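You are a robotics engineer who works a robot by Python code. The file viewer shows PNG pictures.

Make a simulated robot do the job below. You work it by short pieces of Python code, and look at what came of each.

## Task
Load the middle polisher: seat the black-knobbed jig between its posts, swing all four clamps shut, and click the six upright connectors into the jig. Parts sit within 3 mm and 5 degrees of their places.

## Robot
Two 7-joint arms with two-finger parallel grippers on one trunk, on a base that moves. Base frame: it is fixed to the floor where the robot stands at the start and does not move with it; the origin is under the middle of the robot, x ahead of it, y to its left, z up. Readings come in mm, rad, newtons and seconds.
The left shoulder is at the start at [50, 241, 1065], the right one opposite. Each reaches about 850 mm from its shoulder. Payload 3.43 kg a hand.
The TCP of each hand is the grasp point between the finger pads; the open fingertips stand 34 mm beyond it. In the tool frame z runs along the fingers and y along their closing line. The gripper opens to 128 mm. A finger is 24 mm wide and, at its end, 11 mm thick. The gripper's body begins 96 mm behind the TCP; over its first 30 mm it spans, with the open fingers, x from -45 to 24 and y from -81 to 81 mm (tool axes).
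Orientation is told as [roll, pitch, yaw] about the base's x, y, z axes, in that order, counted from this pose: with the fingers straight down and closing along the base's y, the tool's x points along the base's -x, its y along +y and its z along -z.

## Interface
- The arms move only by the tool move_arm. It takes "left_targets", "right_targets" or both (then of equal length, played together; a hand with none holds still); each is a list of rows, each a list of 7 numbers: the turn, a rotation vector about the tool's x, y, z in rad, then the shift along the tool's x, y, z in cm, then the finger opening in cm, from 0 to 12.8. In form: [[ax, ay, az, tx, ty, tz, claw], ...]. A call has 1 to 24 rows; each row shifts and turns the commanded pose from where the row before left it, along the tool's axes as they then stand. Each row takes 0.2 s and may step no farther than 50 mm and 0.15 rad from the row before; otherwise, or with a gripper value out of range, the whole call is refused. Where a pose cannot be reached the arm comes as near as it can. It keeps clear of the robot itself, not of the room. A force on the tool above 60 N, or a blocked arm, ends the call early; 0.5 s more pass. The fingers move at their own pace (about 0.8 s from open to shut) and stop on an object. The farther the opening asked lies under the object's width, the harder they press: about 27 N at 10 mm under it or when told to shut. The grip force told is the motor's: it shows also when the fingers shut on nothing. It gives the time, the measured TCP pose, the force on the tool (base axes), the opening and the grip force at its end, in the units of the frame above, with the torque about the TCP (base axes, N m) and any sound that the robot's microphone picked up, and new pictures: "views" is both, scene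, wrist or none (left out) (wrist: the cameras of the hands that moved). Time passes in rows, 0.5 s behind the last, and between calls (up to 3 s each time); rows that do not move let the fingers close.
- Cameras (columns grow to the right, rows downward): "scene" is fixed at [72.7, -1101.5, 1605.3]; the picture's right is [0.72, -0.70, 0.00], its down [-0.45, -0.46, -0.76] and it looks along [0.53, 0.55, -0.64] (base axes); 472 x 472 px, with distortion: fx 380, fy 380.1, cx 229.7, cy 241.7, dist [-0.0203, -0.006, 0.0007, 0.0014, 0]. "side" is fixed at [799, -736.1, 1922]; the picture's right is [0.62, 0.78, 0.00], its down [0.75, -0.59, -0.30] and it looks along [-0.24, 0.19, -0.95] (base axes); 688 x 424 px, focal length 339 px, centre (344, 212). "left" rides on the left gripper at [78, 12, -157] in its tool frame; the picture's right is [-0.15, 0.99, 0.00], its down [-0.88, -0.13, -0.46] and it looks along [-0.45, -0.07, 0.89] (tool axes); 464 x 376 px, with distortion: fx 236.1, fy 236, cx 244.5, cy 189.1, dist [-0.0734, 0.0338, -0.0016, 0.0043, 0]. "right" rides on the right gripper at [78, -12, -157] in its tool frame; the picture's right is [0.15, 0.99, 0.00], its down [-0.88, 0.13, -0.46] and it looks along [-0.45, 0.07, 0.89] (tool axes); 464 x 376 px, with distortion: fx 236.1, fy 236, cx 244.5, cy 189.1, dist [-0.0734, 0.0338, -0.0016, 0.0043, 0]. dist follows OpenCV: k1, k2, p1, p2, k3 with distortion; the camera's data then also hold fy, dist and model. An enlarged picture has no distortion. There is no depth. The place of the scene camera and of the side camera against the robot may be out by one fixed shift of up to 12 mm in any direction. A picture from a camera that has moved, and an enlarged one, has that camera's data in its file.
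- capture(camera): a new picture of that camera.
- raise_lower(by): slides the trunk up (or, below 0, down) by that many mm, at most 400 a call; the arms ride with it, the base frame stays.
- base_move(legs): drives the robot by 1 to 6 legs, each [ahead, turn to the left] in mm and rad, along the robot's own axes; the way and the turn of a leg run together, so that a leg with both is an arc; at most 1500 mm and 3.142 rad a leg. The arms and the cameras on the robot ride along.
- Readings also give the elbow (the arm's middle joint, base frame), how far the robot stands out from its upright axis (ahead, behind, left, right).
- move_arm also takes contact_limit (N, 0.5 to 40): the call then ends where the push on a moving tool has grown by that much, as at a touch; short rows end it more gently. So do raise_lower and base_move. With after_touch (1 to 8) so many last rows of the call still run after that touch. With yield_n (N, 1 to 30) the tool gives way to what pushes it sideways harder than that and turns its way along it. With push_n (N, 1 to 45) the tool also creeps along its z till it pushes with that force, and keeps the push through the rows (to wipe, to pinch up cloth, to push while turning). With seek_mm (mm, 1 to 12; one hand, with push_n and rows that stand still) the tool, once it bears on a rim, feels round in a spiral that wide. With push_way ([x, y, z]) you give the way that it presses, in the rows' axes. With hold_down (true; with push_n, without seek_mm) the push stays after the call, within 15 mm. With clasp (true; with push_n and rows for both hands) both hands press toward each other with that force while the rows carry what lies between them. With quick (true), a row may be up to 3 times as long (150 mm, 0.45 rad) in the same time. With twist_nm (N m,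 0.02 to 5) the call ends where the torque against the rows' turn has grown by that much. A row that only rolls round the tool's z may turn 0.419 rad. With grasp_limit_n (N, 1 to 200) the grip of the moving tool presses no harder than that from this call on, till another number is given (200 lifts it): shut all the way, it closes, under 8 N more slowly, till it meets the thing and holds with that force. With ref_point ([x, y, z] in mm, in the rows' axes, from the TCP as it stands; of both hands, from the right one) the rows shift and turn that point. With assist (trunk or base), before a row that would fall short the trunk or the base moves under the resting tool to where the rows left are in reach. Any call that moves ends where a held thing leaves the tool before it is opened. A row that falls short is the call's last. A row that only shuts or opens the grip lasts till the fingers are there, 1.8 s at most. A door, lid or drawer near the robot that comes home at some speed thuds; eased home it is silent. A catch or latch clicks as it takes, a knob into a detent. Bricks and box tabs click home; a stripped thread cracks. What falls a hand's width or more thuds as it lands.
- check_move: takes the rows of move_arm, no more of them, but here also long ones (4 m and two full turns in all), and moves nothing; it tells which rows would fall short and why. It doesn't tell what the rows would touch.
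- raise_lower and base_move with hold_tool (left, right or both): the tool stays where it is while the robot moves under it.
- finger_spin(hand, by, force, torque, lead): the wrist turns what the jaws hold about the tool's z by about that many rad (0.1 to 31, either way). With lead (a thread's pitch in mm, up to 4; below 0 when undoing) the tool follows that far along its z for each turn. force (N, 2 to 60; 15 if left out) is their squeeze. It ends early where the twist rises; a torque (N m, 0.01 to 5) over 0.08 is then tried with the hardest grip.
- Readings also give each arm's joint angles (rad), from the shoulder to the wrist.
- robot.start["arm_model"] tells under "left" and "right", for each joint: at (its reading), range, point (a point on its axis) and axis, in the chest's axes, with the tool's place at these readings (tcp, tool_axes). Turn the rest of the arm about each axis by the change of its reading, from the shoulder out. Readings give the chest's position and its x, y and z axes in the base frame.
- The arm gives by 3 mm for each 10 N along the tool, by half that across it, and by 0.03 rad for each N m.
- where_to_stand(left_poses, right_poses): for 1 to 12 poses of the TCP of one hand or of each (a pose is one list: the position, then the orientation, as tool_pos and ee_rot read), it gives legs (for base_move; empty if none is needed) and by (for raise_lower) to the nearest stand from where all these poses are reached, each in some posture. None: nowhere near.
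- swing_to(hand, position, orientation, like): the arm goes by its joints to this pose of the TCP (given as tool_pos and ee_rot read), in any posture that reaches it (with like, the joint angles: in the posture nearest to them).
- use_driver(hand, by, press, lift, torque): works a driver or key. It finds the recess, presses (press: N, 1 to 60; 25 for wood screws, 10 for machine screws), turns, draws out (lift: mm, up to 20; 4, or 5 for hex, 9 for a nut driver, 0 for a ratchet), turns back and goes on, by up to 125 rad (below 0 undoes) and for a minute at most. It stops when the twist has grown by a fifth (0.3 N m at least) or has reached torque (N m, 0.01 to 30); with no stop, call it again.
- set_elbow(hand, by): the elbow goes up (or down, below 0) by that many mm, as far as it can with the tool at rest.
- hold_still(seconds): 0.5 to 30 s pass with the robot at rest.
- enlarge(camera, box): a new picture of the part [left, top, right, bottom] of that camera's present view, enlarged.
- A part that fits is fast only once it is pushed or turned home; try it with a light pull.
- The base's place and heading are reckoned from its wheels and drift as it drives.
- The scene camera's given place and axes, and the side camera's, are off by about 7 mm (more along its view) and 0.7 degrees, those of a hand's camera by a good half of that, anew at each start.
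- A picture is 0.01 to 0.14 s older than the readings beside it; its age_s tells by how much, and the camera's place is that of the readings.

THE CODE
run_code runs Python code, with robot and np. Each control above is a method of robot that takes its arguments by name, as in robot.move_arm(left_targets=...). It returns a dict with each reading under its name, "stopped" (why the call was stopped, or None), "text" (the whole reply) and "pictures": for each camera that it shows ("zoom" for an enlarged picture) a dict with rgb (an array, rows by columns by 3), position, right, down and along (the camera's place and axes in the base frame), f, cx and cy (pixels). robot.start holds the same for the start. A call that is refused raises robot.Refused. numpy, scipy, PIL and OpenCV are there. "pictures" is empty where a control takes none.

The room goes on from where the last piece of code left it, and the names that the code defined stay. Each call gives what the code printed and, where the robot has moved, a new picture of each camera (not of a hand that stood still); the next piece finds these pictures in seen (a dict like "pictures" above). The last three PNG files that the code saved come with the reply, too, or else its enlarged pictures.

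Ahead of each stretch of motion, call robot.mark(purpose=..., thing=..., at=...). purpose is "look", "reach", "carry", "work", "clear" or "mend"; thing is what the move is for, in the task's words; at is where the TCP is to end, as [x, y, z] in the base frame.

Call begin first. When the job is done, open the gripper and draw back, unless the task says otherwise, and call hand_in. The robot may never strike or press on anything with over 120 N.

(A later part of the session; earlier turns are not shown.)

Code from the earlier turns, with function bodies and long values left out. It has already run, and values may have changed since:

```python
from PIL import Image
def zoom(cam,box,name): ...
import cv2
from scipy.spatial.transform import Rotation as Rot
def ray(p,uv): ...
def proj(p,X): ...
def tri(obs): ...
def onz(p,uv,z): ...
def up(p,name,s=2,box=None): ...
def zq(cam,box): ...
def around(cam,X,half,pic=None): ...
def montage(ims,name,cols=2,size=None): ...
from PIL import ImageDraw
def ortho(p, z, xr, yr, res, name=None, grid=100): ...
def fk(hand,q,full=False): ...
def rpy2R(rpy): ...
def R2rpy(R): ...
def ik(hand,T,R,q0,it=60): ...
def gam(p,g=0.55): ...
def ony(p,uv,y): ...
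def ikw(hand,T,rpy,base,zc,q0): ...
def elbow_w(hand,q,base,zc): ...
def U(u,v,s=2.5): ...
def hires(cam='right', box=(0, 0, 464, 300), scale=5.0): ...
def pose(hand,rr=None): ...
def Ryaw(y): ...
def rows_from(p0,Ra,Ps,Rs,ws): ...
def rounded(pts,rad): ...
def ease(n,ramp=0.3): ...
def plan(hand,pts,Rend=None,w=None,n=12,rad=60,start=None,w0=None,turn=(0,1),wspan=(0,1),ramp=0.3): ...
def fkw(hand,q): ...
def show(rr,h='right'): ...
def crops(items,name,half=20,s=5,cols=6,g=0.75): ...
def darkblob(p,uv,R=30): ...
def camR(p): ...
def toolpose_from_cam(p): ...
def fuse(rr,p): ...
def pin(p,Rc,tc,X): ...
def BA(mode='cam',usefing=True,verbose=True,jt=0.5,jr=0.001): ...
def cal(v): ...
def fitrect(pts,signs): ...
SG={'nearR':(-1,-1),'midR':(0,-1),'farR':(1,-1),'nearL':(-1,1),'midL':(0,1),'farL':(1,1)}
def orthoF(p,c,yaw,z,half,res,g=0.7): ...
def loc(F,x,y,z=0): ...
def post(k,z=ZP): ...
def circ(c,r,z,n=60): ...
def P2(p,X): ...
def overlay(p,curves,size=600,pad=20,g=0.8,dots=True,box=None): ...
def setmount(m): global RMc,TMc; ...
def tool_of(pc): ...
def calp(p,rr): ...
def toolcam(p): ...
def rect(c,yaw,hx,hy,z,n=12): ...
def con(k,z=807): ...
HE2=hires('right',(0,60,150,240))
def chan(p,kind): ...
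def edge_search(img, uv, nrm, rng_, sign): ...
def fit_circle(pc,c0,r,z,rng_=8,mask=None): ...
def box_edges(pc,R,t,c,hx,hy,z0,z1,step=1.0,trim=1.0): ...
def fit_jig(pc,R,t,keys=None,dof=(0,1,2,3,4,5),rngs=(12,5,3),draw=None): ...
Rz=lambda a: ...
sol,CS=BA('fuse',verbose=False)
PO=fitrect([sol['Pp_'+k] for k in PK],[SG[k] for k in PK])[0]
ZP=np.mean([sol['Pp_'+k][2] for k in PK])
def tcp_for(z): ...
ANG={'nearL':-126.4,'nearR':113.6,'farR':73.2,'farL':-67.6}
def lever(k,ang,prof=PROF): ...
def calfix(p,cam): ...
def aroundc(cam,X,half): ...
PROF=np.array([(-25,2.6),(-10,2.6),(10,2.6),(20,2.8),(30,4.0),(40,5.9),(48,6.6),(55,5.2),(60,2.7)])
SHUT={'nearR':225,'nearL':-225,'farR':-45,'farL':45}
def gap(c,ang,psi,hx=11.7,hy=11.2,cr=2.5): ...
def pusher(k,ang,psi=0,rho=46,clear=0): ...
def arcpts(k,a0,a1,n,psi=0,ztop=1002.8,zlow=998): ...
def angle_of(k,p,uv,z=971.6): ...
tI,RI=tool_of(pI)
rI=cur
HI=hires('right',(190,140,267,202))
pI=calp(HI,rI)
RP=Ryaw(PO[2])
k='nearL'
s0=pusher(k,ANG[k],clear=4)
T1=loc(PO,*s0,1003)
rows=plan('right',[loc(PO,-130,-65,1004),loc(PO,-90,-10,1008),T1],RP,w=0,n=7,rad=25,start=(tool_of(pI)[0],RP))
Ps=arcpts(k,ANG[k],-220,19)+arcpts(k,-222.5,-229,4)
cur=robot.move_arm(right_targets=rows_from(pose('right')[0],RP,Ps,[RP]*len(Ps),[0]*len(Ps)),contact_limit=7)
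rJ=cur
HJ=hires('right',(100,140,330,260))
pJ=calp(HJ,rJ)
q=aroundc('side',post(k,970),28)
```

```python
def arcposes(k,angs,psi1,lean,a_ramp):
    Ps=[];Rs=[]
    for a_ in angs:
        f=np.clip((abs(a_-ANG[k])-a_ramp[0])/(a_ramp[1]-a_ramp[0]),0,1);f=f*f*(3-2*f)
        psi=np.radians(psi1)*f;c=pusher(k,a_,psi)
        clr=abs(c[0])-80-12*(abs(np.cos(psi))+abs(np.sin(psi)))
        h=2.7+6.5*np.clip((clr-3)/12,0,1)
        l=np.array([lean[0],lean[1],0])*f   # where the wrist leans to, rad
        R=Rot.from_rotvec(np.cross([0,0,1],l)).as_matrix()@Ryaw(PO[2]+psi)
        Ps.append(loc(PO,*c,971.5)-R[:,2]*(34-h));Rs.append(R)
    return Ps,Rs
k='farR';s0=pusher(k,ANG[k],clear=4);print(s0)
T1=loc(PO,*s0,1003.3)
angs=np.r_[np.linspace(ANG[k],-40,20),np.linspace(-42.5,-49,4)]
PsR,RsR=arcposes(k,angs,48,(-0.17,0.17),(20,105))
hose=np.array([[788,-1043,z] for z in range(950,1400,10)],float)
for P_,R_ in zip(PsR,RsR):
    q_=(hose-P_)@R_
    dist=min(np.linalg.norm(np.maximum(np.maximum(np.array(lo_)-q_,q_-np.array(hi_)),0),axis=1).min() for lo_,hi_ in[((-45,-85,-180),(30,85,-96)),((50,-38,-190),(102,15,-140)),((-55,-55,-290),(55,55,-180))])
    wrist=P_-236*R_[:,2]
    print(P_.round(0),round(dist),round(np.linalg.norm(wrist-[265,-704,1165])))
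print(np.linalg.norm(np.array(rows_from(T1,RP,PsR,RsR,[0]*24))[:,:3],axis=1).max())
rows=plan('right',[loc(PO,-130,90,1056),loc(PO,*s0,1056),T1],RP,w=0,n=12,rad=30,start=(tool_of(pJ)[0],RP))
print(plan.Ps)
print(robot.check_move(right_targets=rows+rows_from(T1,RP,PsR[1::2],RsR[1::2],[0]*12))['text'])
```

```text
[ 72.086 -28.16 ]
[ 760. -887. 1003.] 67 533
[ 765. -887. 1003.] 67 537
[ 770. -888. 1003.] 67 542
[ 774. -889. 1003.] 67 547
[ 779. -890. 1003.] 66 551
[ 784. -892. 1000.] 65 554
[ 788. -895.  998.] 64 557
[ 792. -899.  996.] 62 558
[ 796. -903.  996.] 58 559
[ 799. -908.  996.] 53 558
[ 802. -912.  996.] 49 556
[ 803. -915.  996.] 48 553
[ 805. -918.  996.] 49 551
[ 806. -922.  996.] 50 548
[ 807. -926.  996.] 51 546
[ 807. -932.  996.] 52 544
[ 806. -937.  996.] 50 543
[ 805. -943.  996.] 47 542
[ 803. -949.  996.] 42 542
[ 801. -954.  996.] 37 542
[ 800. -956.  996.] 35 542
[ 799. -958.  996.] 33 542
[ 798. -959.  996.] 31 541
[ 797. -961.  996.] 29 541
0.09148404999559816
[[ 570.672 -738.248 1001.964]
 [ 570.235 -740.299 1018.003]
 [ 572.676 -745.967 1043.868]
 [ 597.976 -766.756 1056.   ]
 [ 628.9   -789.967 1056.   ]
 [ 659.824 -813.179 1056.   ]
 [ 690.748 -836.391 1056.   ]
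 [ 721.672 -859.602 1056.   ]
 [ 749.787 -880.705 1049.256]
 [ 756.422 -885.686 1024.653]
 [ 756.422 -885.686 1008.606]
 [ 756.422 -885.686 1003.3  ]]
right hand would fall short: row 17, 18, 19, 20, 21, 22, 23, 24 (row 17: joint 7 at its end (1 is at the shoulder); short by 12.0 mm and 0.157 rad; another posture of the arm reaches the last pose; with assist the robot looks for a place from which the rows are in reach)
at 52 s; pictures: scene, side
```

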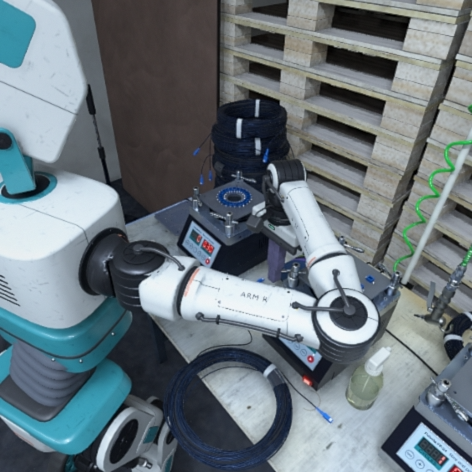

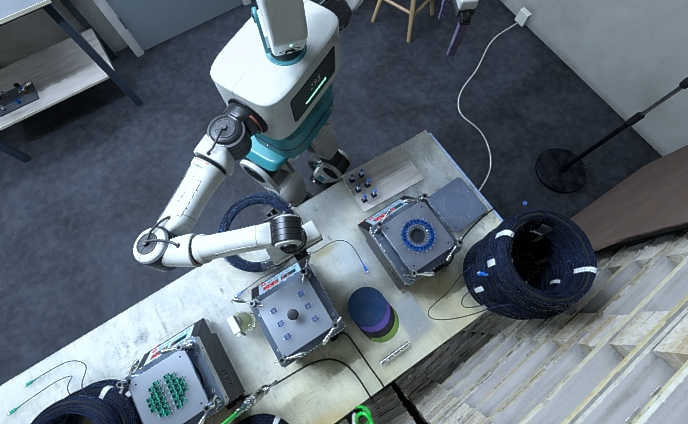

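```python
def arcposes(k,angs,psi0,psi1,lean,a_ramp):
    Ps=[];Rs=[];tot=abs(SHUT[k]-ANG[k])
    for a_ in angs:
        f=np.clip((abs(a_-ANG[k])-a_ramp[0])/(a_ramp[1]-a_ramp[0]),0,1);f=f*f*(3-2*f)
        psi=np.radians(psi0+(psi1-psi0)*np.clip(abs(a_-ANG[k])/(tot-4),0,1));c=pusher(k,a_,psi)
        clr=abs(c[0])-80-12*(abs(np.cos(psi))+abs(np.sin(psi)))
        h=2.7+6*np.clip((clr-3)/12,0,1)
        l=np.array([lean[0],lean[1],0])*f
        R=Rot.from_rotvec(np.cross([0,0,1],l)).as_matrix()@Ryaw(PO[2]+psi)
        Ps.append(loc(PO,*c,971.5)-R[:,2]*(34-h));Rs.append(R)
    return Ps,Rs
PsR,RsR=arcposes(k,angs,-15,-80,(-0.12,0.14),(20,105))
out=[]
for P_,R_ in zip(PsR,RsR):
    q_=(hose-P_)@R_
    dist=min(np.linalg.norm(np.maximum(np.maximum(np.array(lo_)-q_,q_-np.array(hi_)),0),axis=1).min() for lo_,hi_ in[((-45,-85,-180),(30,85,-96)),((50,-38,-190),(102,15,-140)),((-55,-55,-290),(55,55,-180))])
    out.append((round(dist),round(np.linalg.norm(P_-236*R_[:,2]-[265,-704,1165]))))
print(out)
R1=Ryaw(PO[2]+np.radians(-15));s0=pusher(k,ANG[k],np.radians(-15),clear=4);T1=loc(PO,*s0,1003.5);print(s0)
rows=plan('right',[loc(PO,-130,90,1056),loc(PO,*s0,1056),T1],R1,w=0,n=13,rad=30,start=(tool_of(pJ)[0],RP),turn=(0.2,0.85))
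print(robot.check_move(right_targets=rows+rows_from(T1,R1,PsR[3::2],RsR[3::2],[0]*11))['text'])
```

```text
[(62, 535), (61, 540), (60, 544), (60, 549), (59, 554), (59, 557), (59, 559), (60, 561), (62, 562), (63, 562), (65, 562), (68, 561), (69, 560), (70, 559), (71, 558), (70, 558), (69, 557), (66, 557), (63, 558), (59, 558), (57, 558), (55, 558), (54, 558), (52, 558)]
[ 73.57  -28.608]
every row is in reach
at 52 s; pictures: scene, side
```

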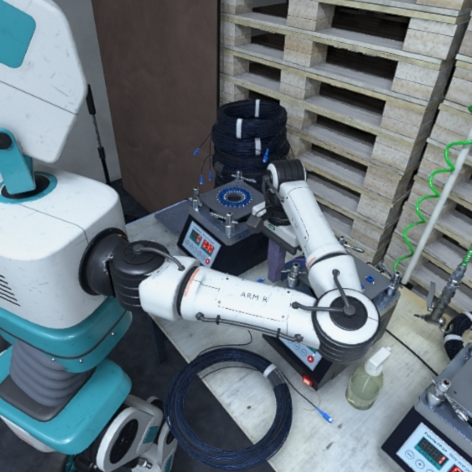

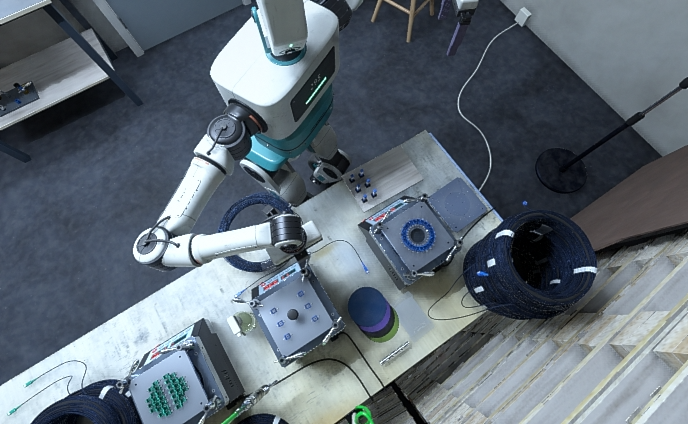

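```python
T1=loc(PO,*s0,1004.5)
rows=plan('right',[loc(PO,-130,90,1056),loc(PO,*s0,1056),T1],R1,w=0,n=12,rad=30,start=(tool_of(pJ)[0],RP),turn=(0.2,0.85))
robot.mark(purpose="reach",thing="far right clamp",at=[float(x) for x in T1])
cur=robot.move_arm(right_targets=rows);show(cur);rK=cur
HK=hires('right',(120,0,420,230));pK=calp(HK,rK)
Image.fromarray(HK['rgb']).save('HK.png')
RJ,tJ=fit_jig(pK,Rz(-0.116),np.array([688,-850.5,975.7]),dof=(0,1,2,5))
tK,RK=tool_of(pK);print(tK)
dz=tJ[2]-975.7
if cur['stopped'] is None and abs(dz)<2:
    robot.mark(purpose="work",thing="far right clamp",at=[float(x) for x in PsR[-3]])
    cur=robot.move_arm(right_targets=rows_from(tK-[0,0,dz],R1,PsR,RsR,[0]*24),contact_limit=7);show(cur);rL=cur
    q=aroundc('side',post(k,970),28);q2=aroundc('scene',post(k,970),35)
    montage([q,q2,overlay(q2,lever(k,-44.3,PROF),424)],'m1',3)
```

```text
t 54.4 stopped: None
   right_tool_pos [758.9, -884.7, 1002.1]
   right_ee_rot [-0.004, 0.005, -0.379]
   right_contact_force [-0.7, -0.8, 0.5]
   right_moment [0.01, -0.01, 0.01]
   right_gripper_width 0.0
   right_finger_force 19.0
   right_joint angles [1.564, 1.251, -1.3, 1.168, -1.679, 1.817, -2.515]
   right_elbow [468.4, -933.5, 1171.9]
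   right joints allow a turn about the tool's z of [5.411, -0.349]
   chest position [136.2, -494.5, 1165.8]
jigfit n 208 med 0.22 bias -0.12 t [ 688.945 -850.637  974.914] rot [0.0, 0.0, -0.1147]
[ 758.781 -884.823 1002.408]
t 59.5 stopped: None
   right_tool_pos [800.5, -957.3, 998.4]
   right_ee_rot [0.111, -0.144, -1.518]
   right_contact_force [1.4, 5.6, -0.8]
   right_moment [0.14, -0.01, 0.01]
   right_gripper_width 0.0
   right_finger_force 19.0
   right_joint angles [1.595, 1.227, -1.353, 0.979, -1.848, 1.663, -1.567]
   right_elbow [476.2, -929.6, 1170.0]
   right joints allow a turn about the tool's z of [4.538, -1.396]
   chest position [136.5, -494.0, 1165.0]
at 60 s; pictures: scene, right, side, HK.png
```

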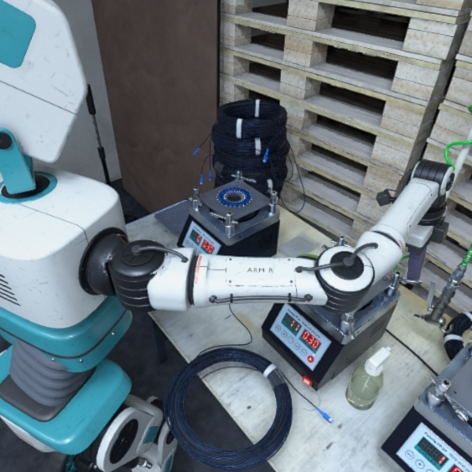

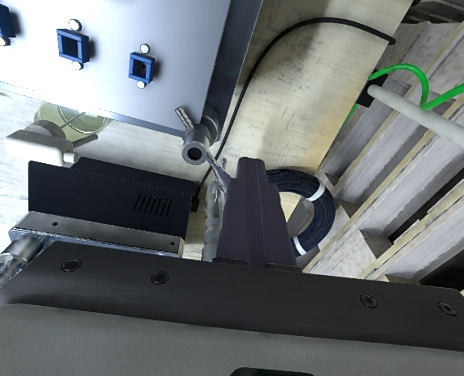

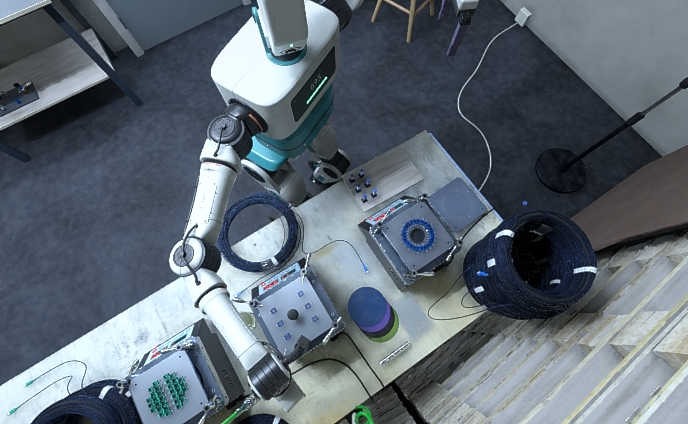

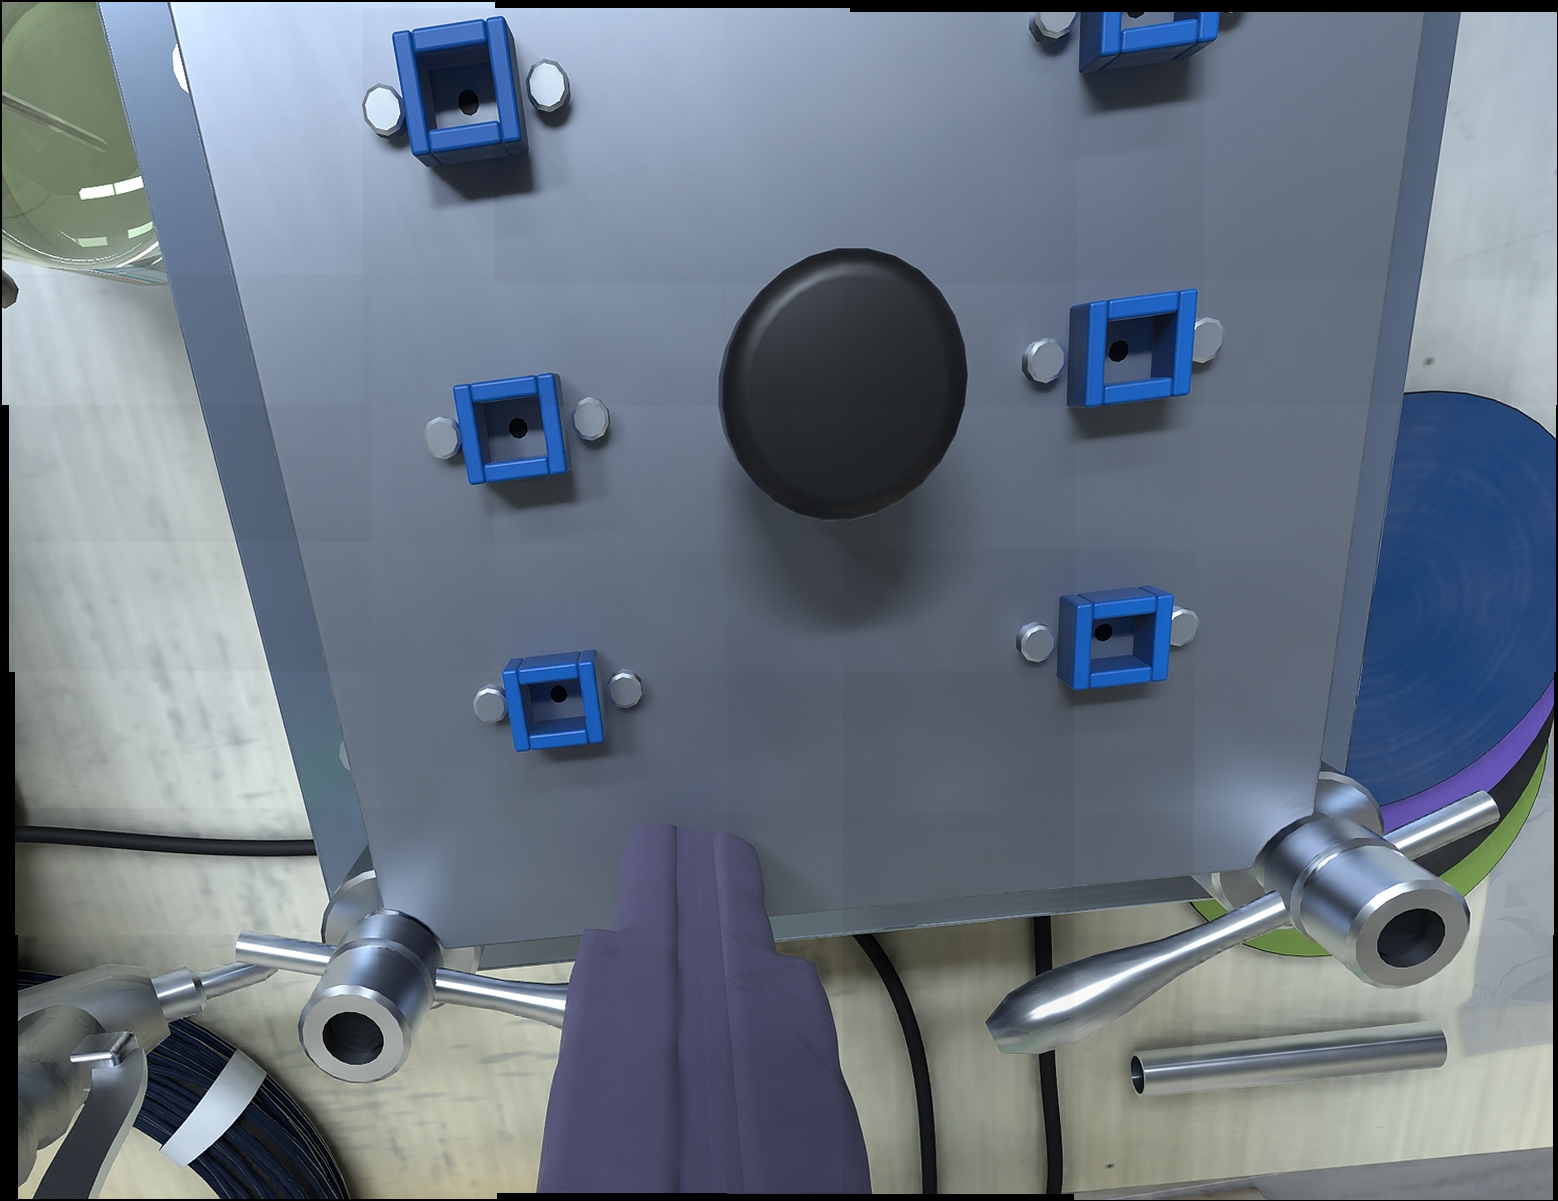

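```python
HL=hires('right',(0,0,260,200));pL=calp(HL,rL)
RJ,tJ=fit_jig(pL,Rz(-0.116),np.array([688,-850.5,975.7]),keys=['midR','farR'],dof=(0,1,2,5))
print(fit_circle(pL,post('farR'),4.7,ZP,12)[0],post('farR'))
montage([overlay(pL,lever('farR',-44.3,PROF),600)],'m1',1)
k='farL';psi0=-68
s0=pusher(k,ANG[k],np.radians(psi0),clear=4.5);print(s0)
angs=np.r_[np.linspace(ANG[k],40,20),np.linspace(42.5,48.5,4)]
PsL,RsL=arcposes(k,angs,psi0,-15,(-0.1,0.0),(20,105))
R1=Ryaw(PO[2]+np.radians(psi0));T1=loc(PO,*s0,1005)
rows=plan('right',[loc(PO,128,-62,1008),loc(PO,74,-14,1014),T1],R1,w=0,n=8,rad=25,start=(PsR[-1],RsR[-1]),turn=(0.1,0.75))
print([(Rz(-PO[2])@(p-[PO[0],PO[1],0])).round().tolist() for p in plan.Ps])
print(robot.check_move(right_targets=rows+rows_from(T1,R1,PsL[1::2],RsL[1::2],[0]*12))['text'])
```

```text
jigfit n 67 med 0.15 bias -0.33 t [ 687.891 -850.433  976.678] rot [0.0, 0.0, -0.1145]
[ 759.365 -938.079    4.735] [ 760.016 -937.353  994.5  ]
[78.497 28.054]
[[125.0, -92.0, 998.0], [126.0, -76.0, 1003.0], [117.0, -54.0, 1009.0], [99.0, -36.0, 1011.0], [82.0, -17.0, 1012.0], [76.0, 7.0, 1009.0], [78.0, 23.0, 1006.0], [78.0, 28.0, 1005.0]]
every row is in reach
at 60 s; pictures: scene, side, m1.png
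```

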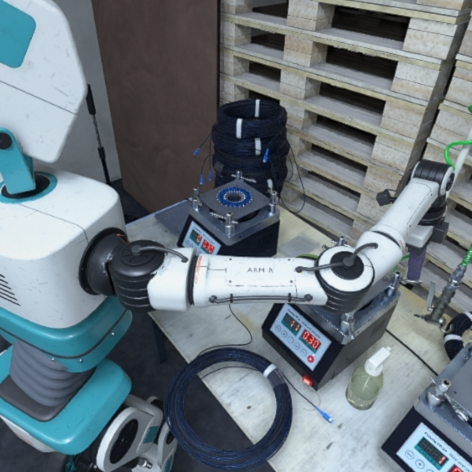

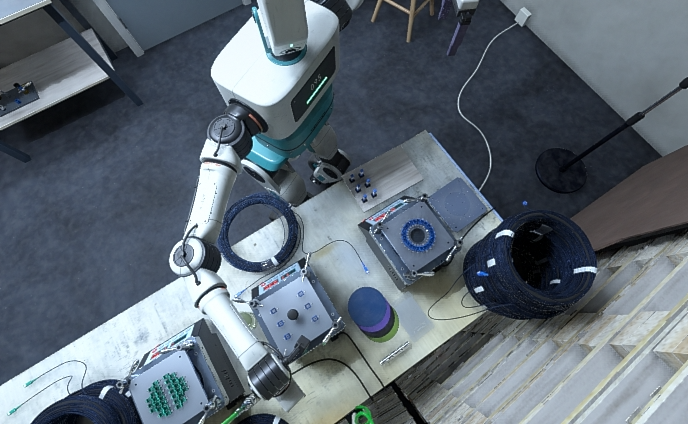

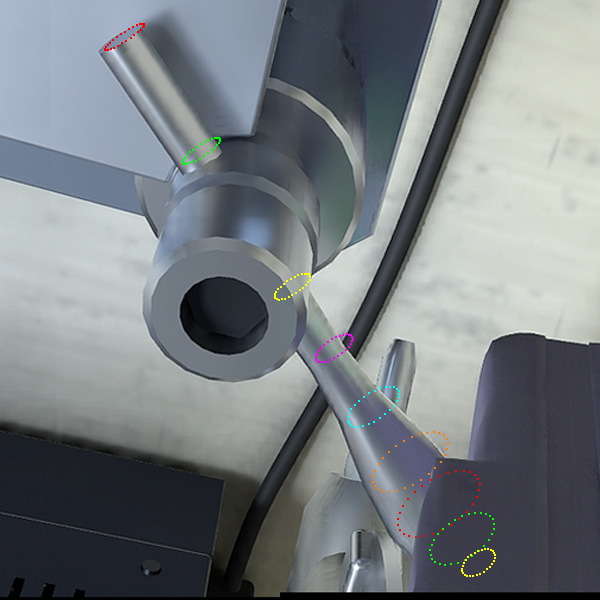

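```python
robot.mark(purpose="reach",thing="far left clamp",at=[float(x) for x in T1])
cur=robot.move_arm(right_targets=rows);show(cur);rM=cur
HM=hires('right',(40,40,330,240));pM=calp(HM,rM)
RJ,tJ=fit_jig(pM,Rz(-0.115),np.array([688.3,-850.5,975.7]),keys=['farR','farL','midL','midR'],dof=(0,1,2,5))
tM,RM_=tool_of(pM);dz=tJ[2]-975.7;print(tM,dz)
if cur['stopped'] is None and abs(dz)<2:
    robot.mark(purpose="work",thing="far left clamp",at=[float(x) for x in PsL[-3]])
    cur=robot.move_arm(right_targets=rows_from(tM-[0,0,dz/2],R1,PsL,RsL,[0]*24),contact_limit=7);show(cur);rN=cur
    HN=hires('right',(60,0,300,200));pN=calp(HN,rN)
    montage([overlay(pN,lever('farL',44.3,PROF),600)],'m1',1)
```

```text
t 61.6 stopped: None
   right_tool_pos [769.7, -831.4, 1006.3]
   right_ee_rot [-0.005, 0.003, -1.309]
   right_contact_force [0.0, 0.2, -0.3]
   right_moment [0.03, 0.0, -0.02]
   right_gripper_width 0.0
   right_finger_force 19.3
   right_joint angles [1.567, 1.164, -1.297, 1.199, -1.67, 1.824, -1.464]
   right_elbow [493.5, -914.5, 1167.7]
   right joints allow a turn about the tool's z of [4.363, -1.396]
   chest position [136.2, -494.5, 1165.0]
jigfit n 152 med 0.16 bias -0.03 t [ 688.173 -850.369  976.046] rot [0.0, 0.0, -0.1142]
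[ 769.071 -830.763 1005.755] 0.34577125308248924
t 66.6 stopped: None
   right_tool_pos [823.3, -767.3, 997.1]
   right_ee_rot [0.035, -0.091, -0.387]
   right_contact_force [-0.3, -3.8, 1.4]
   right_moment [-0.09, 0.0, -0.01]
   right_gripper_width 0.0
   right_finger_force 18.8
   right_joint angles [1.569, 0.977, -1.319, 1.079, -1.737, 1.703, -2.33]
   right_elbow [527.7, -870.5, 1170.2]
   right joints allow a turn about the tool's z of [5.236, -0.524]
   chest position [136.2, -494.9, 1165.1]
at 67 s; pictures: scene, right, side, m1.png
```

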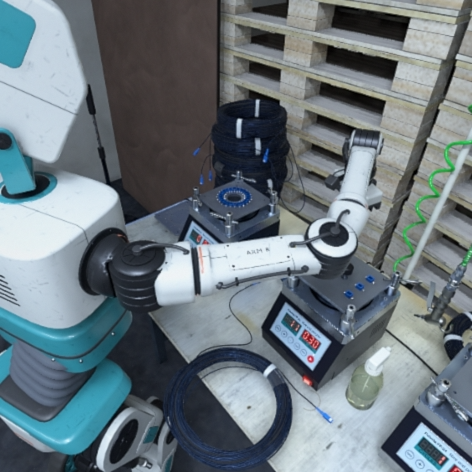

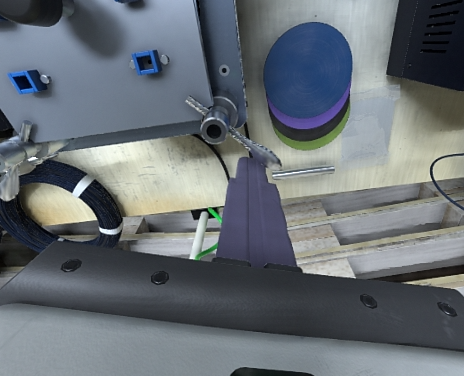

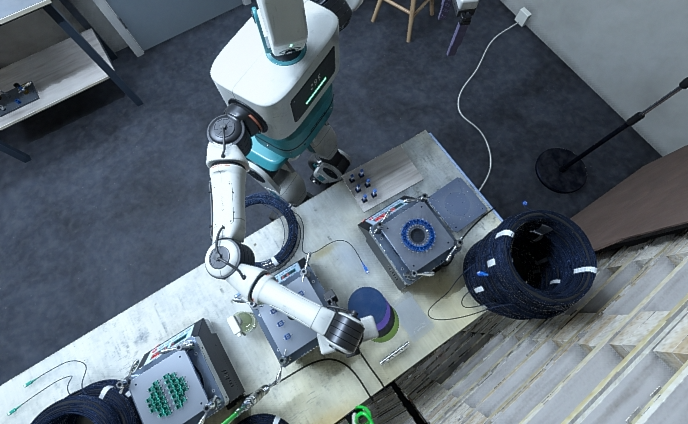

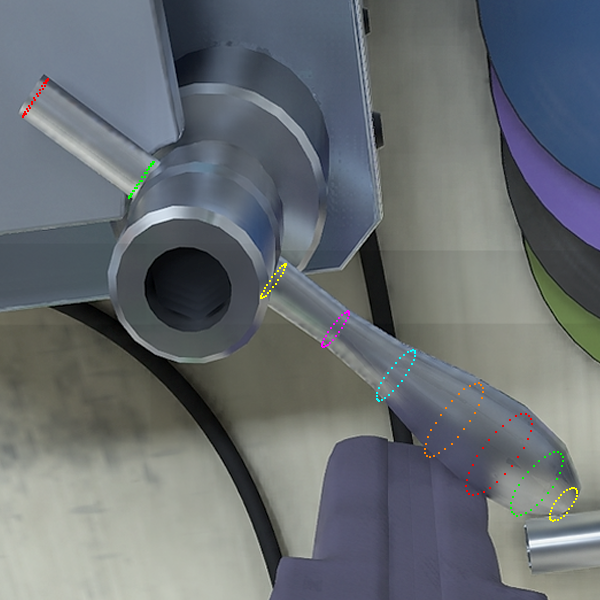

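```python
CN=fitrect([sol['Pc_'+k] for k in SG],list(SG.values()))[0];print(CN,[round(sol['Pc_'+k][2],1) for k in SG],sol['Pboard1'],sol['Pboard2'])
def planeview(p,o,ex,ez,hx,z0,z1,res,g=0.7):
    xs=np.arange(-hx,hx+1e-6,res);zs_=np.arange(z1,z0-1e-6,-res);Z,X=np.meshgrid(zs_,xs,indexing='ij')
    pts=np.array(o)+np.outer(X.ravel(),ex)+np.outer(Z.ravel(),ez)
    uv=P2(p,pts).astype(np.float32)
    im=cv2.remap(p['rgb'],uv[:,0].reshape(X.shape),uv[:,1].reshape(X.shape),cv2.INTER_CUBIC)
    im=Image.fromarray((255*(im/255.)**g).astype(np.uint8));d=ImageDraw.Draw(im)
    for z in np.arange(np.ceil(z0),z1):
        y=(z1-z)/res;d.line([(0,y),(14 if z%5==0 else 6,y)],fill=(255,255,0))
        if z%5==0: d.text((16,y-5),str(int(z)),fill=(255,255,0))
    for x in np.arange(-int(hx),hx+.1):
        u=(x+hx)/res;d.line([(u,0),(u,14 if x%5==0 else 6)],fill=(255,255,0))
    return im
ex=Rz(CN[2])[:,0];ey=Rz(CN[2])[:,1];ez=np.array([0,0,1.])
pE2=dict(HE2);pE2.update({a:cal('E')[a] for a in('position','right','down','along')})
ims=[planeview(pE2,con('midL',0)+4.6*ey,ex,ez,12,750,812,1/14),planeview(pE2,con('nearR',0)+4.6*ey,ex,ez,12,750,812,1/14),planeview(pE2,con('farL',0)-4*ex,-ey,ez,12,750,812,1/14),planeview(cal('A'),con('farR',0)-4.6*ey,ex,ez,12,750,812,1/14),planeview(cal('z1'),con('nearR',0)-4.6*ey,ex,ez,12,750,812,1/14)]
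montage(ims,'m1',5)
RC=Ryaw(CN[2]);ZG=819
rows=plan('right',[[826,-775,1066],[560,-520,1066],con('farR',930),con('farR',ZG)],RC,w=24,w0=0,n=19,rad=[40,110,50],start=(tool_of(pN)[0],RsL[-1]),turn=(0.1,0.7),wspan=(0.2,0.5),ramp=0.2)
print(plan.Ps.round(),np.linalg.norm(np.array(rows)[:,3:6],axis=1).max())
print(robot.check_move(right_targets=rows)['text'])
```

```text
[ 465.014 -413.296   -0.15    45.      20.012] [np.float64(806.6), np.float64(806.6), np.float64(807.1), np.float64(806.5), np.float64(807.2), np.float64(807.3)] [ 377.407 -445.122  756.602] [ 538.914 -469.733  756.756]
[[ 824. -768. 1003.]
 [ 824. -770. 1021.]
 [ 822. -770. 1050.]
 [ 796. -746. 1066.]
 [ 763. -715. 1066.]
 [ 731. -684. 1066.]
 [ 699. -653. 1066.]
 [ 666. -622. 1066.]
 [ 634. -591. 1066.]
 [ 602. -560. 1062.]
 [ 573. -529. 1049.]
 [ 548. -500. 1025.]
 [ 531. -476.  992.]
 [ 517. -455.  954.]
 [ 508. -442.  912.]
 [ 507. -440.  872.]
 [ 507. -440.  842.]
 [ 507. -440.  825.]
 [ 507. -440.  819.]] 4.480530763931044
every row is in reach
at 67 s; pictures: scene, side, m1.png
```

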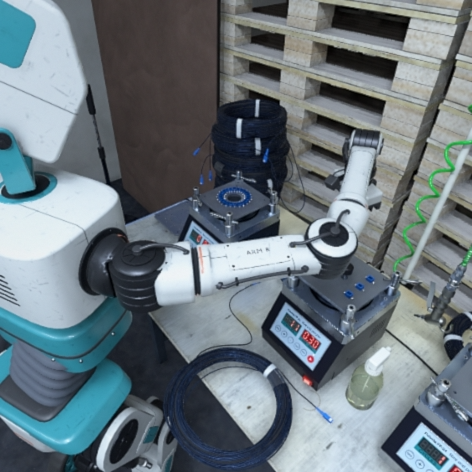

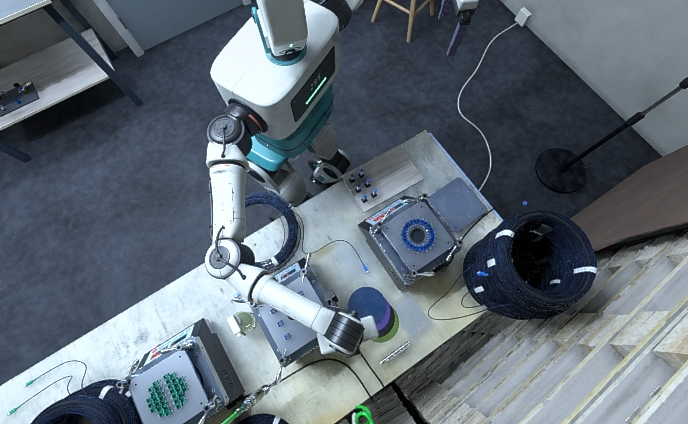

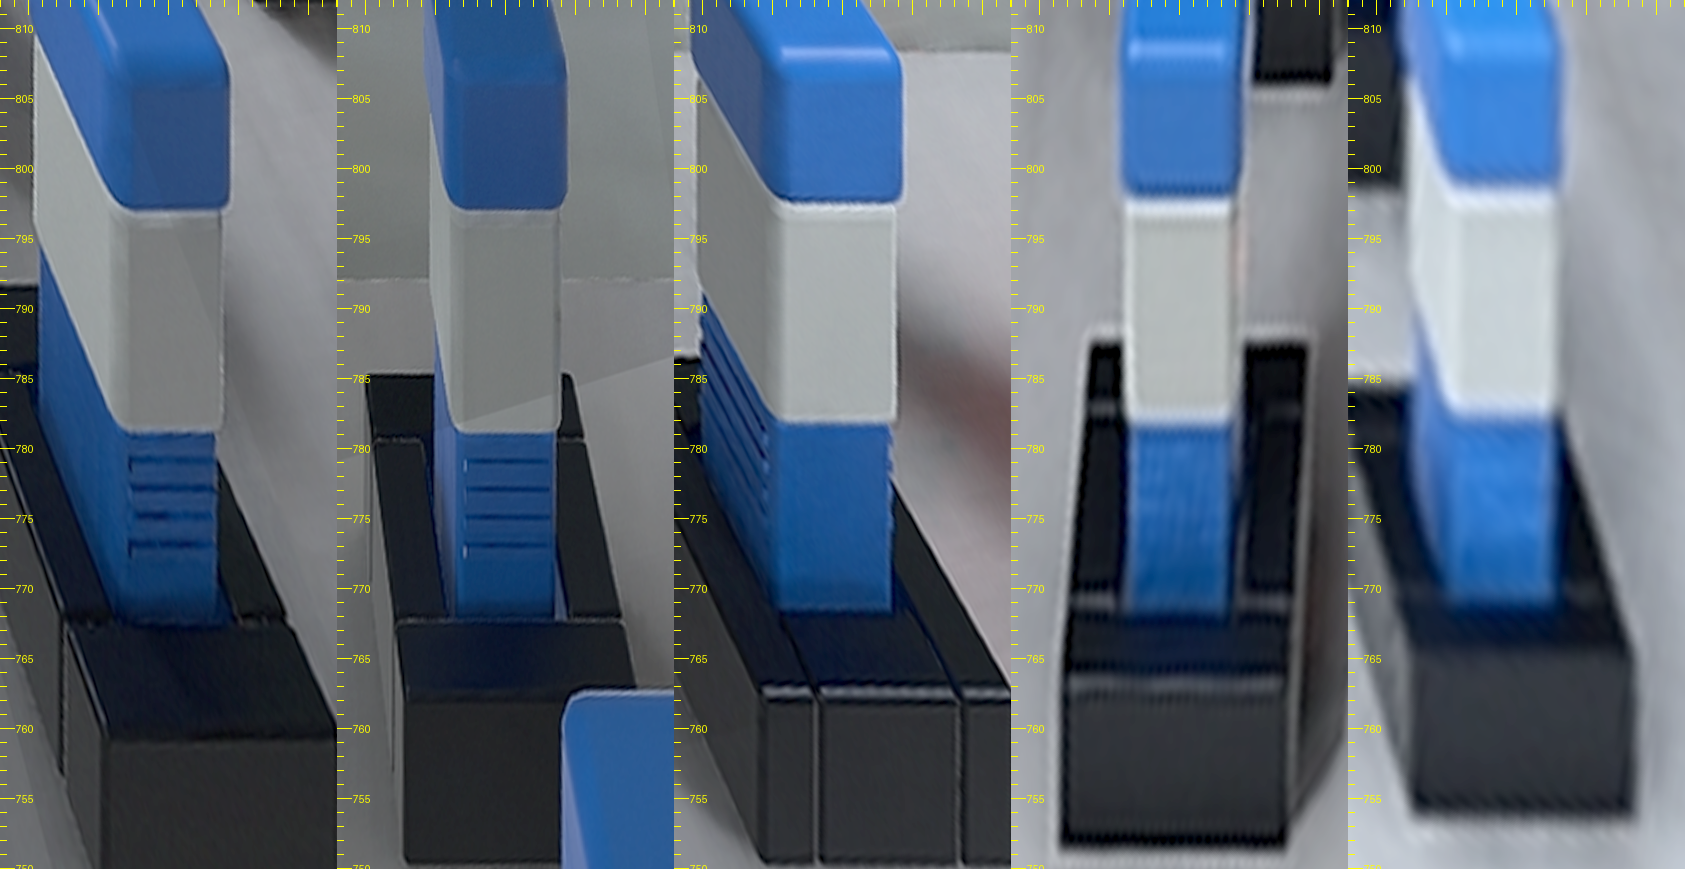

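```python
rows=plan('right',[[826,-775,1066],[560,-520,1066],con('farR',945),con('farR',ZG)],RC,w=24,w0=0,n=20,rad=[40,110,50],start=(tool_of(pN)[0],RsL[-1]),turn=(0.1,0.7),wspan=(0.2,0.5),ramp=0.22)
robot.mark(purpose="reach",thing="first upright connector",at=[float(x) for x in con('farR',ZG)])
cur=robot.move_arm(right_targets=rows);show(cur)
H=hires('right',(195,40,330,225));p1=calp(H,cur);print(tool_of(p1)[0],R2rpy(tool_of(p1)[1]),con('farR',ZG))
def conmodel(c,yaw,z0):
    return [rect(c,yaw,4.5,5.05,z0+49.3),rect(c,yaw,4,4.5,z0+25),rect(c,yaw,3.6,4.25,z0+12)]
Image.fromarray(H['rgb']).save('H.png')
montage([overlay(p1,conmodel(con(k),CN[2],757),500) for k in('farR','midR','midL')],'m1',3)
```

```text
t 71.0 stopped: None
   right_tool_pos [506.0, -436.1, 821.0]
   right_ee_rot [0.0, 0.005, -0.153]
   right_contact_force [-0.6, 0.6, 0.6]
   right_moment [0.03, 0.01, 0.0]
   right_gripper_width 24.1
   right_finger_force 0.0
   right_joint angles [1.384, 0.473, -1.726, 1.943, -1.81, 1.408, -1.141]
   right_elbow [572.0, -725.8, 1106.7]
   right joints allow a turn about the tool's z of [4.363, -1.92]
   chest position [136.2, -494.5, 1165.5]
[ 506.452 -436.447  820.164] [-0.001  0.005 -0.153] [ 506.531 -439.78   819.   ]
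at 71 s; pictures: scene, right, side, H.png, m1.png
```

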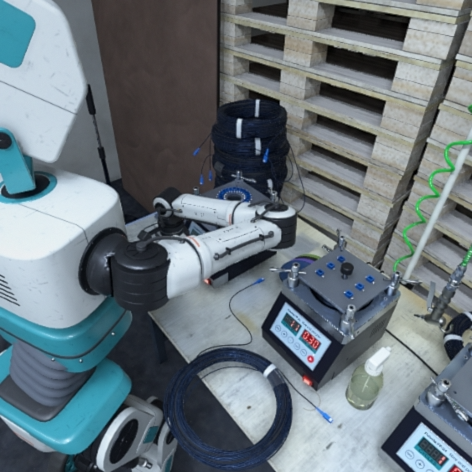

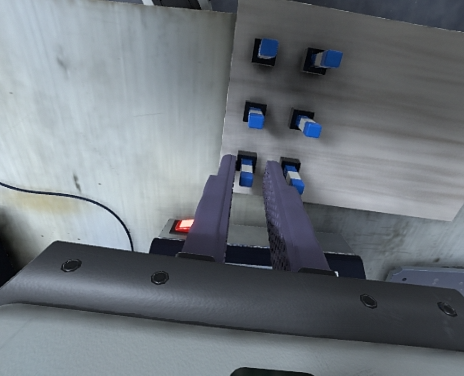

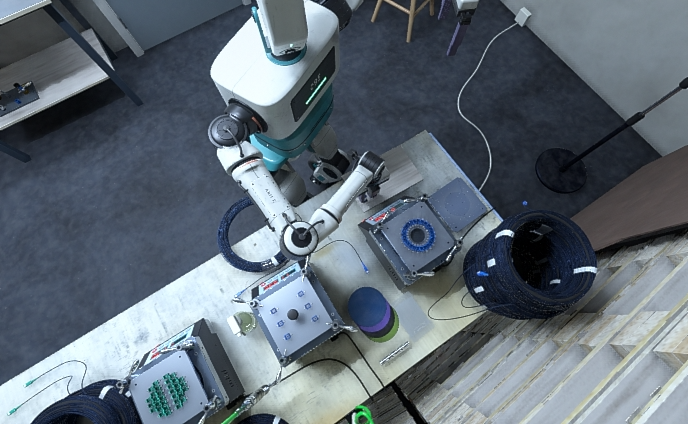

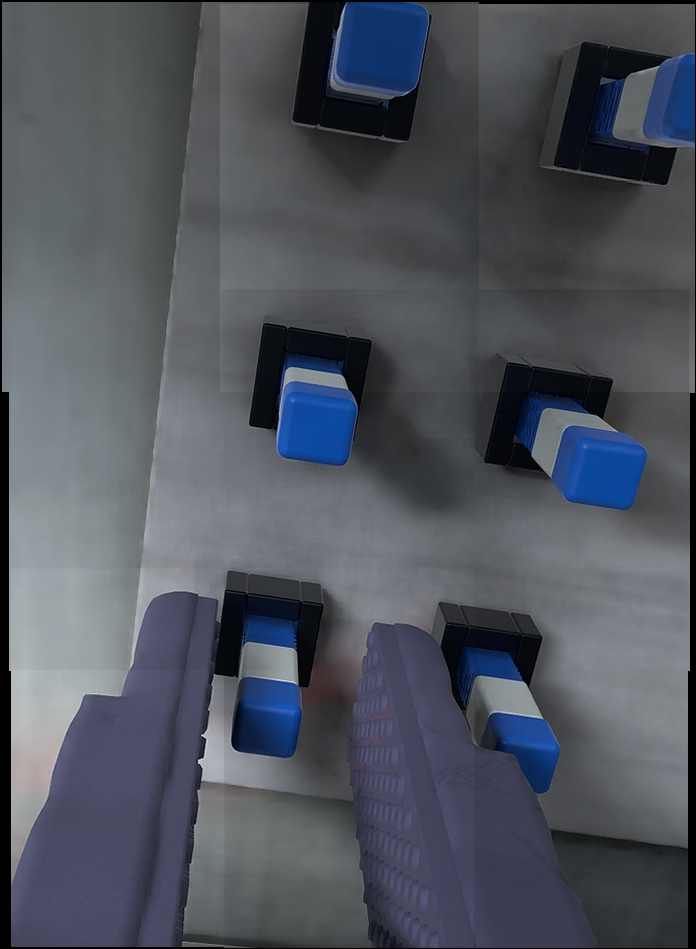

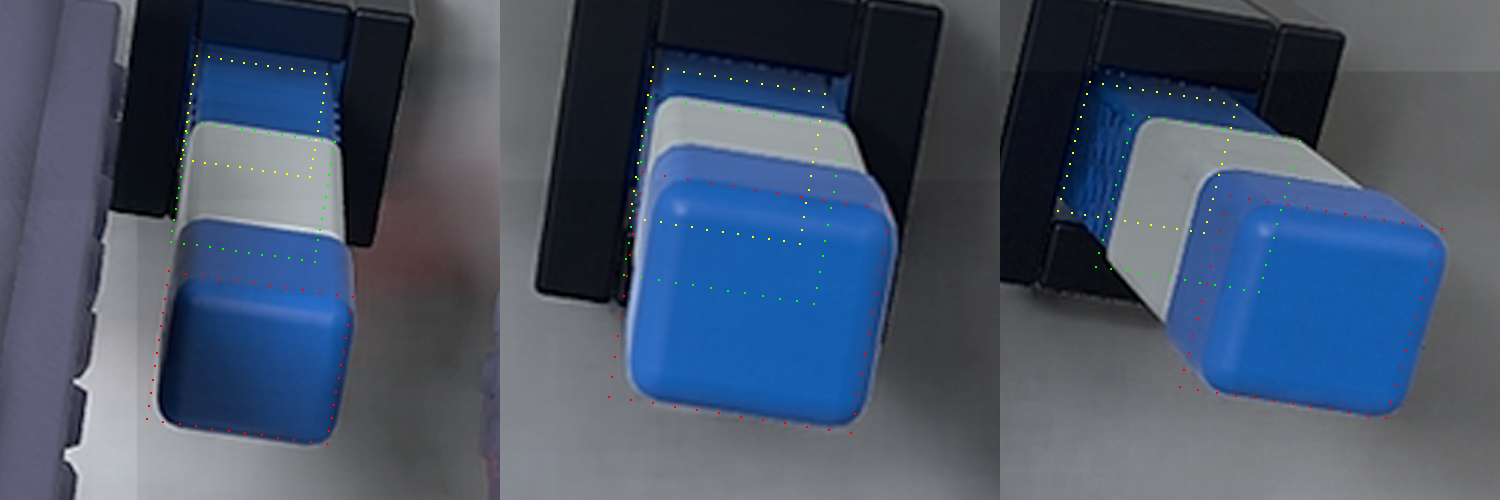

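```python
t,R=tool_of(p1)
rows=rows_from(t,RC,[con('farR',ZG)+[0.1,0.5,0]],[RC],[20])+[[0,0,0,0,0,0,0]]
cur=robot.move_arm(right_targets=rows);show(cur)
H=hires('right',(195,90,330,225));p2=calp(H,cur);t2,R2=tool_of(p2);print(t2,R2rpy(R2))
Image.fromarray(H['rgb']).save('H.png')
montage([overlay(p2,conmodel(con(k),CN[2],757),500) for k in('farR','midR','midL')],'m1',3)
```

```text
t 71.6 stopped: None
   right_tool_pos [507.2, -440.1, 818.8]
   right_ee_rot [0.0, 0.005, -0.153]
   right_contact_force [0.2, -0.1, -1.3]
   right_moment [0.02, -0.01, 0.0]
   right_gripper_width 9.0
   right_finger_force 27.0
   right_joint angles [1.382, 0.485, -1.73, 1.95, -1.815, 1.405, -1.145]
   right_elbow [569.4, -730.6, 1109.3]
   right joints allow a turn about the tool's z of [4.363, -1.92]
   chest position [136.2, -494.4, 1165.5]
[ 507.067 -439.69   819.197] [-0.     0.006 -0.154]
at 72 s; pictures: scene, right, side, H.png, m1.png
```

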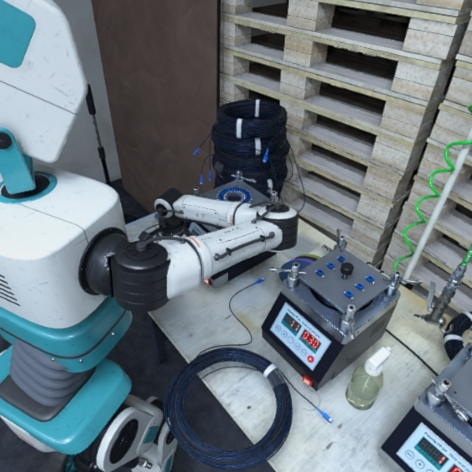

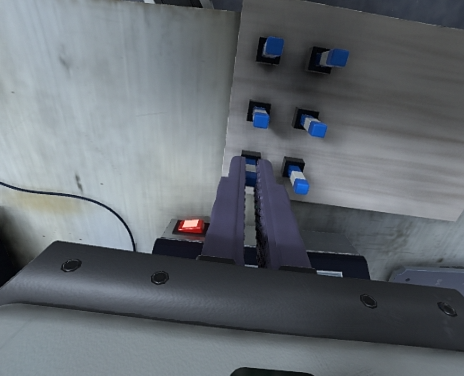

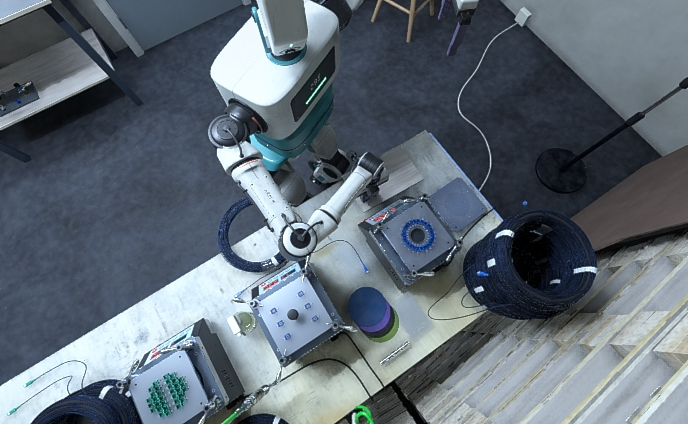

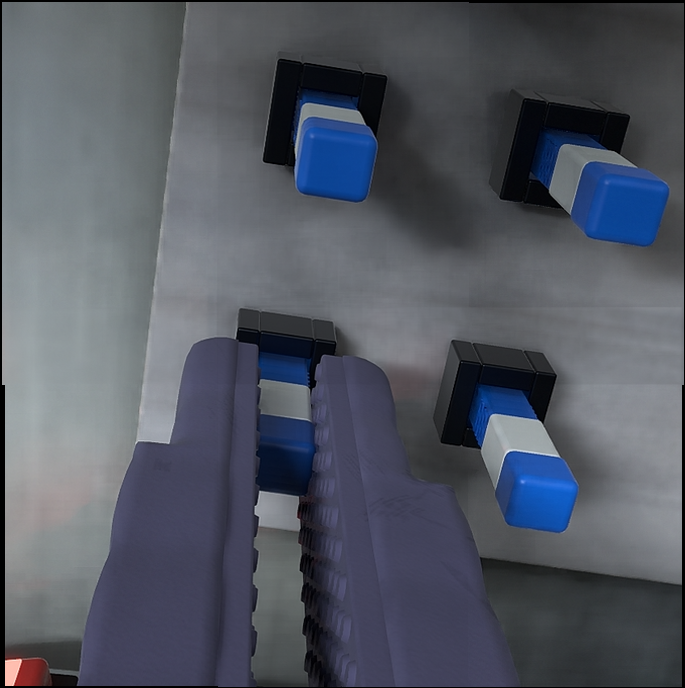

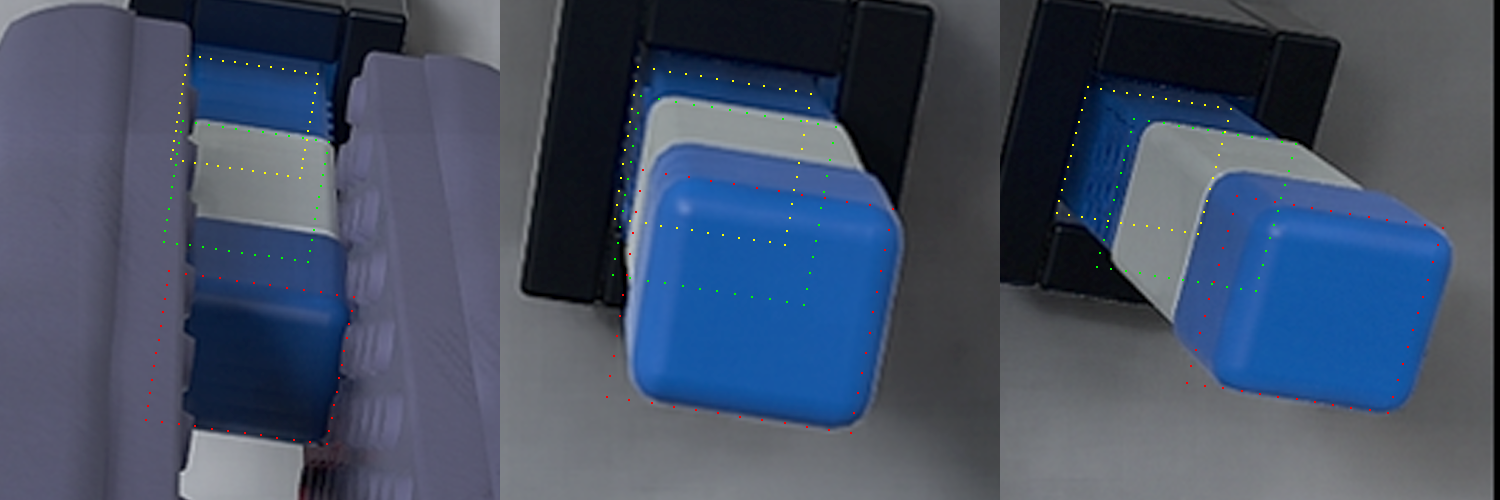

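```python
JS=np.array([688.3,-850.5,-0.1148]);ZJ=975.7
def sock(k,z): return loc(JS,SG[k][0]*38,SG[k][1]*42,z)
RS=Ryaw(JS[2])
def carry_rows(ck,sk,start,zt=1044,ztop=1090,n=21):
    return plan('right',[[start[0],start[1],950],[545,-620,ztop],sock(sk,ztop),sock(sk,zt)],RS,w=0,w0=0,n=n,rad=[60,110,32],start=(start,RC),turn=(0.2,0.8),ramp=0.2)
rows=carry_rows('farR','farR',t2)
print(plan.Ps.round().tolist(),np.linalg.norm(np.array(rows)[:,3:6],axis=1).max())
ck=robot.check_move(right_targets=rows)['text'];print(ck)
if ck.startswith('every'):
    robot.mark(purpose="carry",thing="first upright connector",at=[float(x) for x in sock('farR',1030)])
    cur=robot.move_arm(right_targets=rows);show(cur)
    H=hires('right',(215,50,400,215));p3=calp(H,cur);t3,R3=tool_of(p3);print(t3,R2rpy(R3))
    Image.fromarray(H['rgb']).save('H.png')
    RJ,tJ=fit_jig(p3,Rz(JS[2]),np.array([JS[0],JS[1],ZJ]),keys=['nearR','midR','nearL','midL','farL'],dof=(0,1,2,5))
    Z=zq('right',[231,142,271,182]);z3_=calp(Z,cur)
    up(Z,'Z',2.5)
```

```text
[[507.0, -440.0, 824.0], [507.0, -440.0, 839.0], [507.0, -440.0, 865.0], [507.0, -440.0, 900.0], [509.0, -450.0, 940.0], [514.0, -473.0, 974.0], [521.0, -505.0, 1001.0], [528.0, -538.0, 1026.0], [537.0, -572.0, 1049.0], [549.0, -607.0, 1068.0], [565.0, -644.0, 1081.0], [585.0, -681.0, 1088.0], [606.0, -716.0, 1090.0], [629.0, -752.0, 1090.0], [652.0, -787.0, 1090.0], [674.0, -823.0, 1090.0], [697.0, -858.0, 1090.0], [715.0, -887.0, 1085.0], [721.0, -896.0, 1064.0], [721.0, -897.0, 1049.0], [721.0, -897.0, 1044.0]] 4.203787917975302
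every row is in reach
t 76.1 stopped: None
   right_tool_pos [720.9, -897.7, 1043.5]
   right_ee_rot [0.002, 0.006, -0.115]
   right_contact_force [0.6, -0.2, 0.3]
   right_moment [0.02, 0.0, -0.03]
   right_gripper_width 9.0
   right_finger_force 27.2
   right_joint angles [1.848, 1.36, -1.538, 1.299, -1.595, 1.887, -2.745]
   right_elbow [442.7, -957.6, 1186.9]
   right joints allow a turn about the tool's z of [5.585, -0.175]
   chest position [135.4, -493.8, 1164.2]
[ 721.331 -897.767 1042.514] [ 0.001  0.006 -0.115]
jigfit n 230 med 0.16 bias -0.11 t [ 688.278 -850.018  975.511] rot [0.0, 0.0, -0.1142]
at 76 s; pictures: scene, right, side, H.png, Z.png
```

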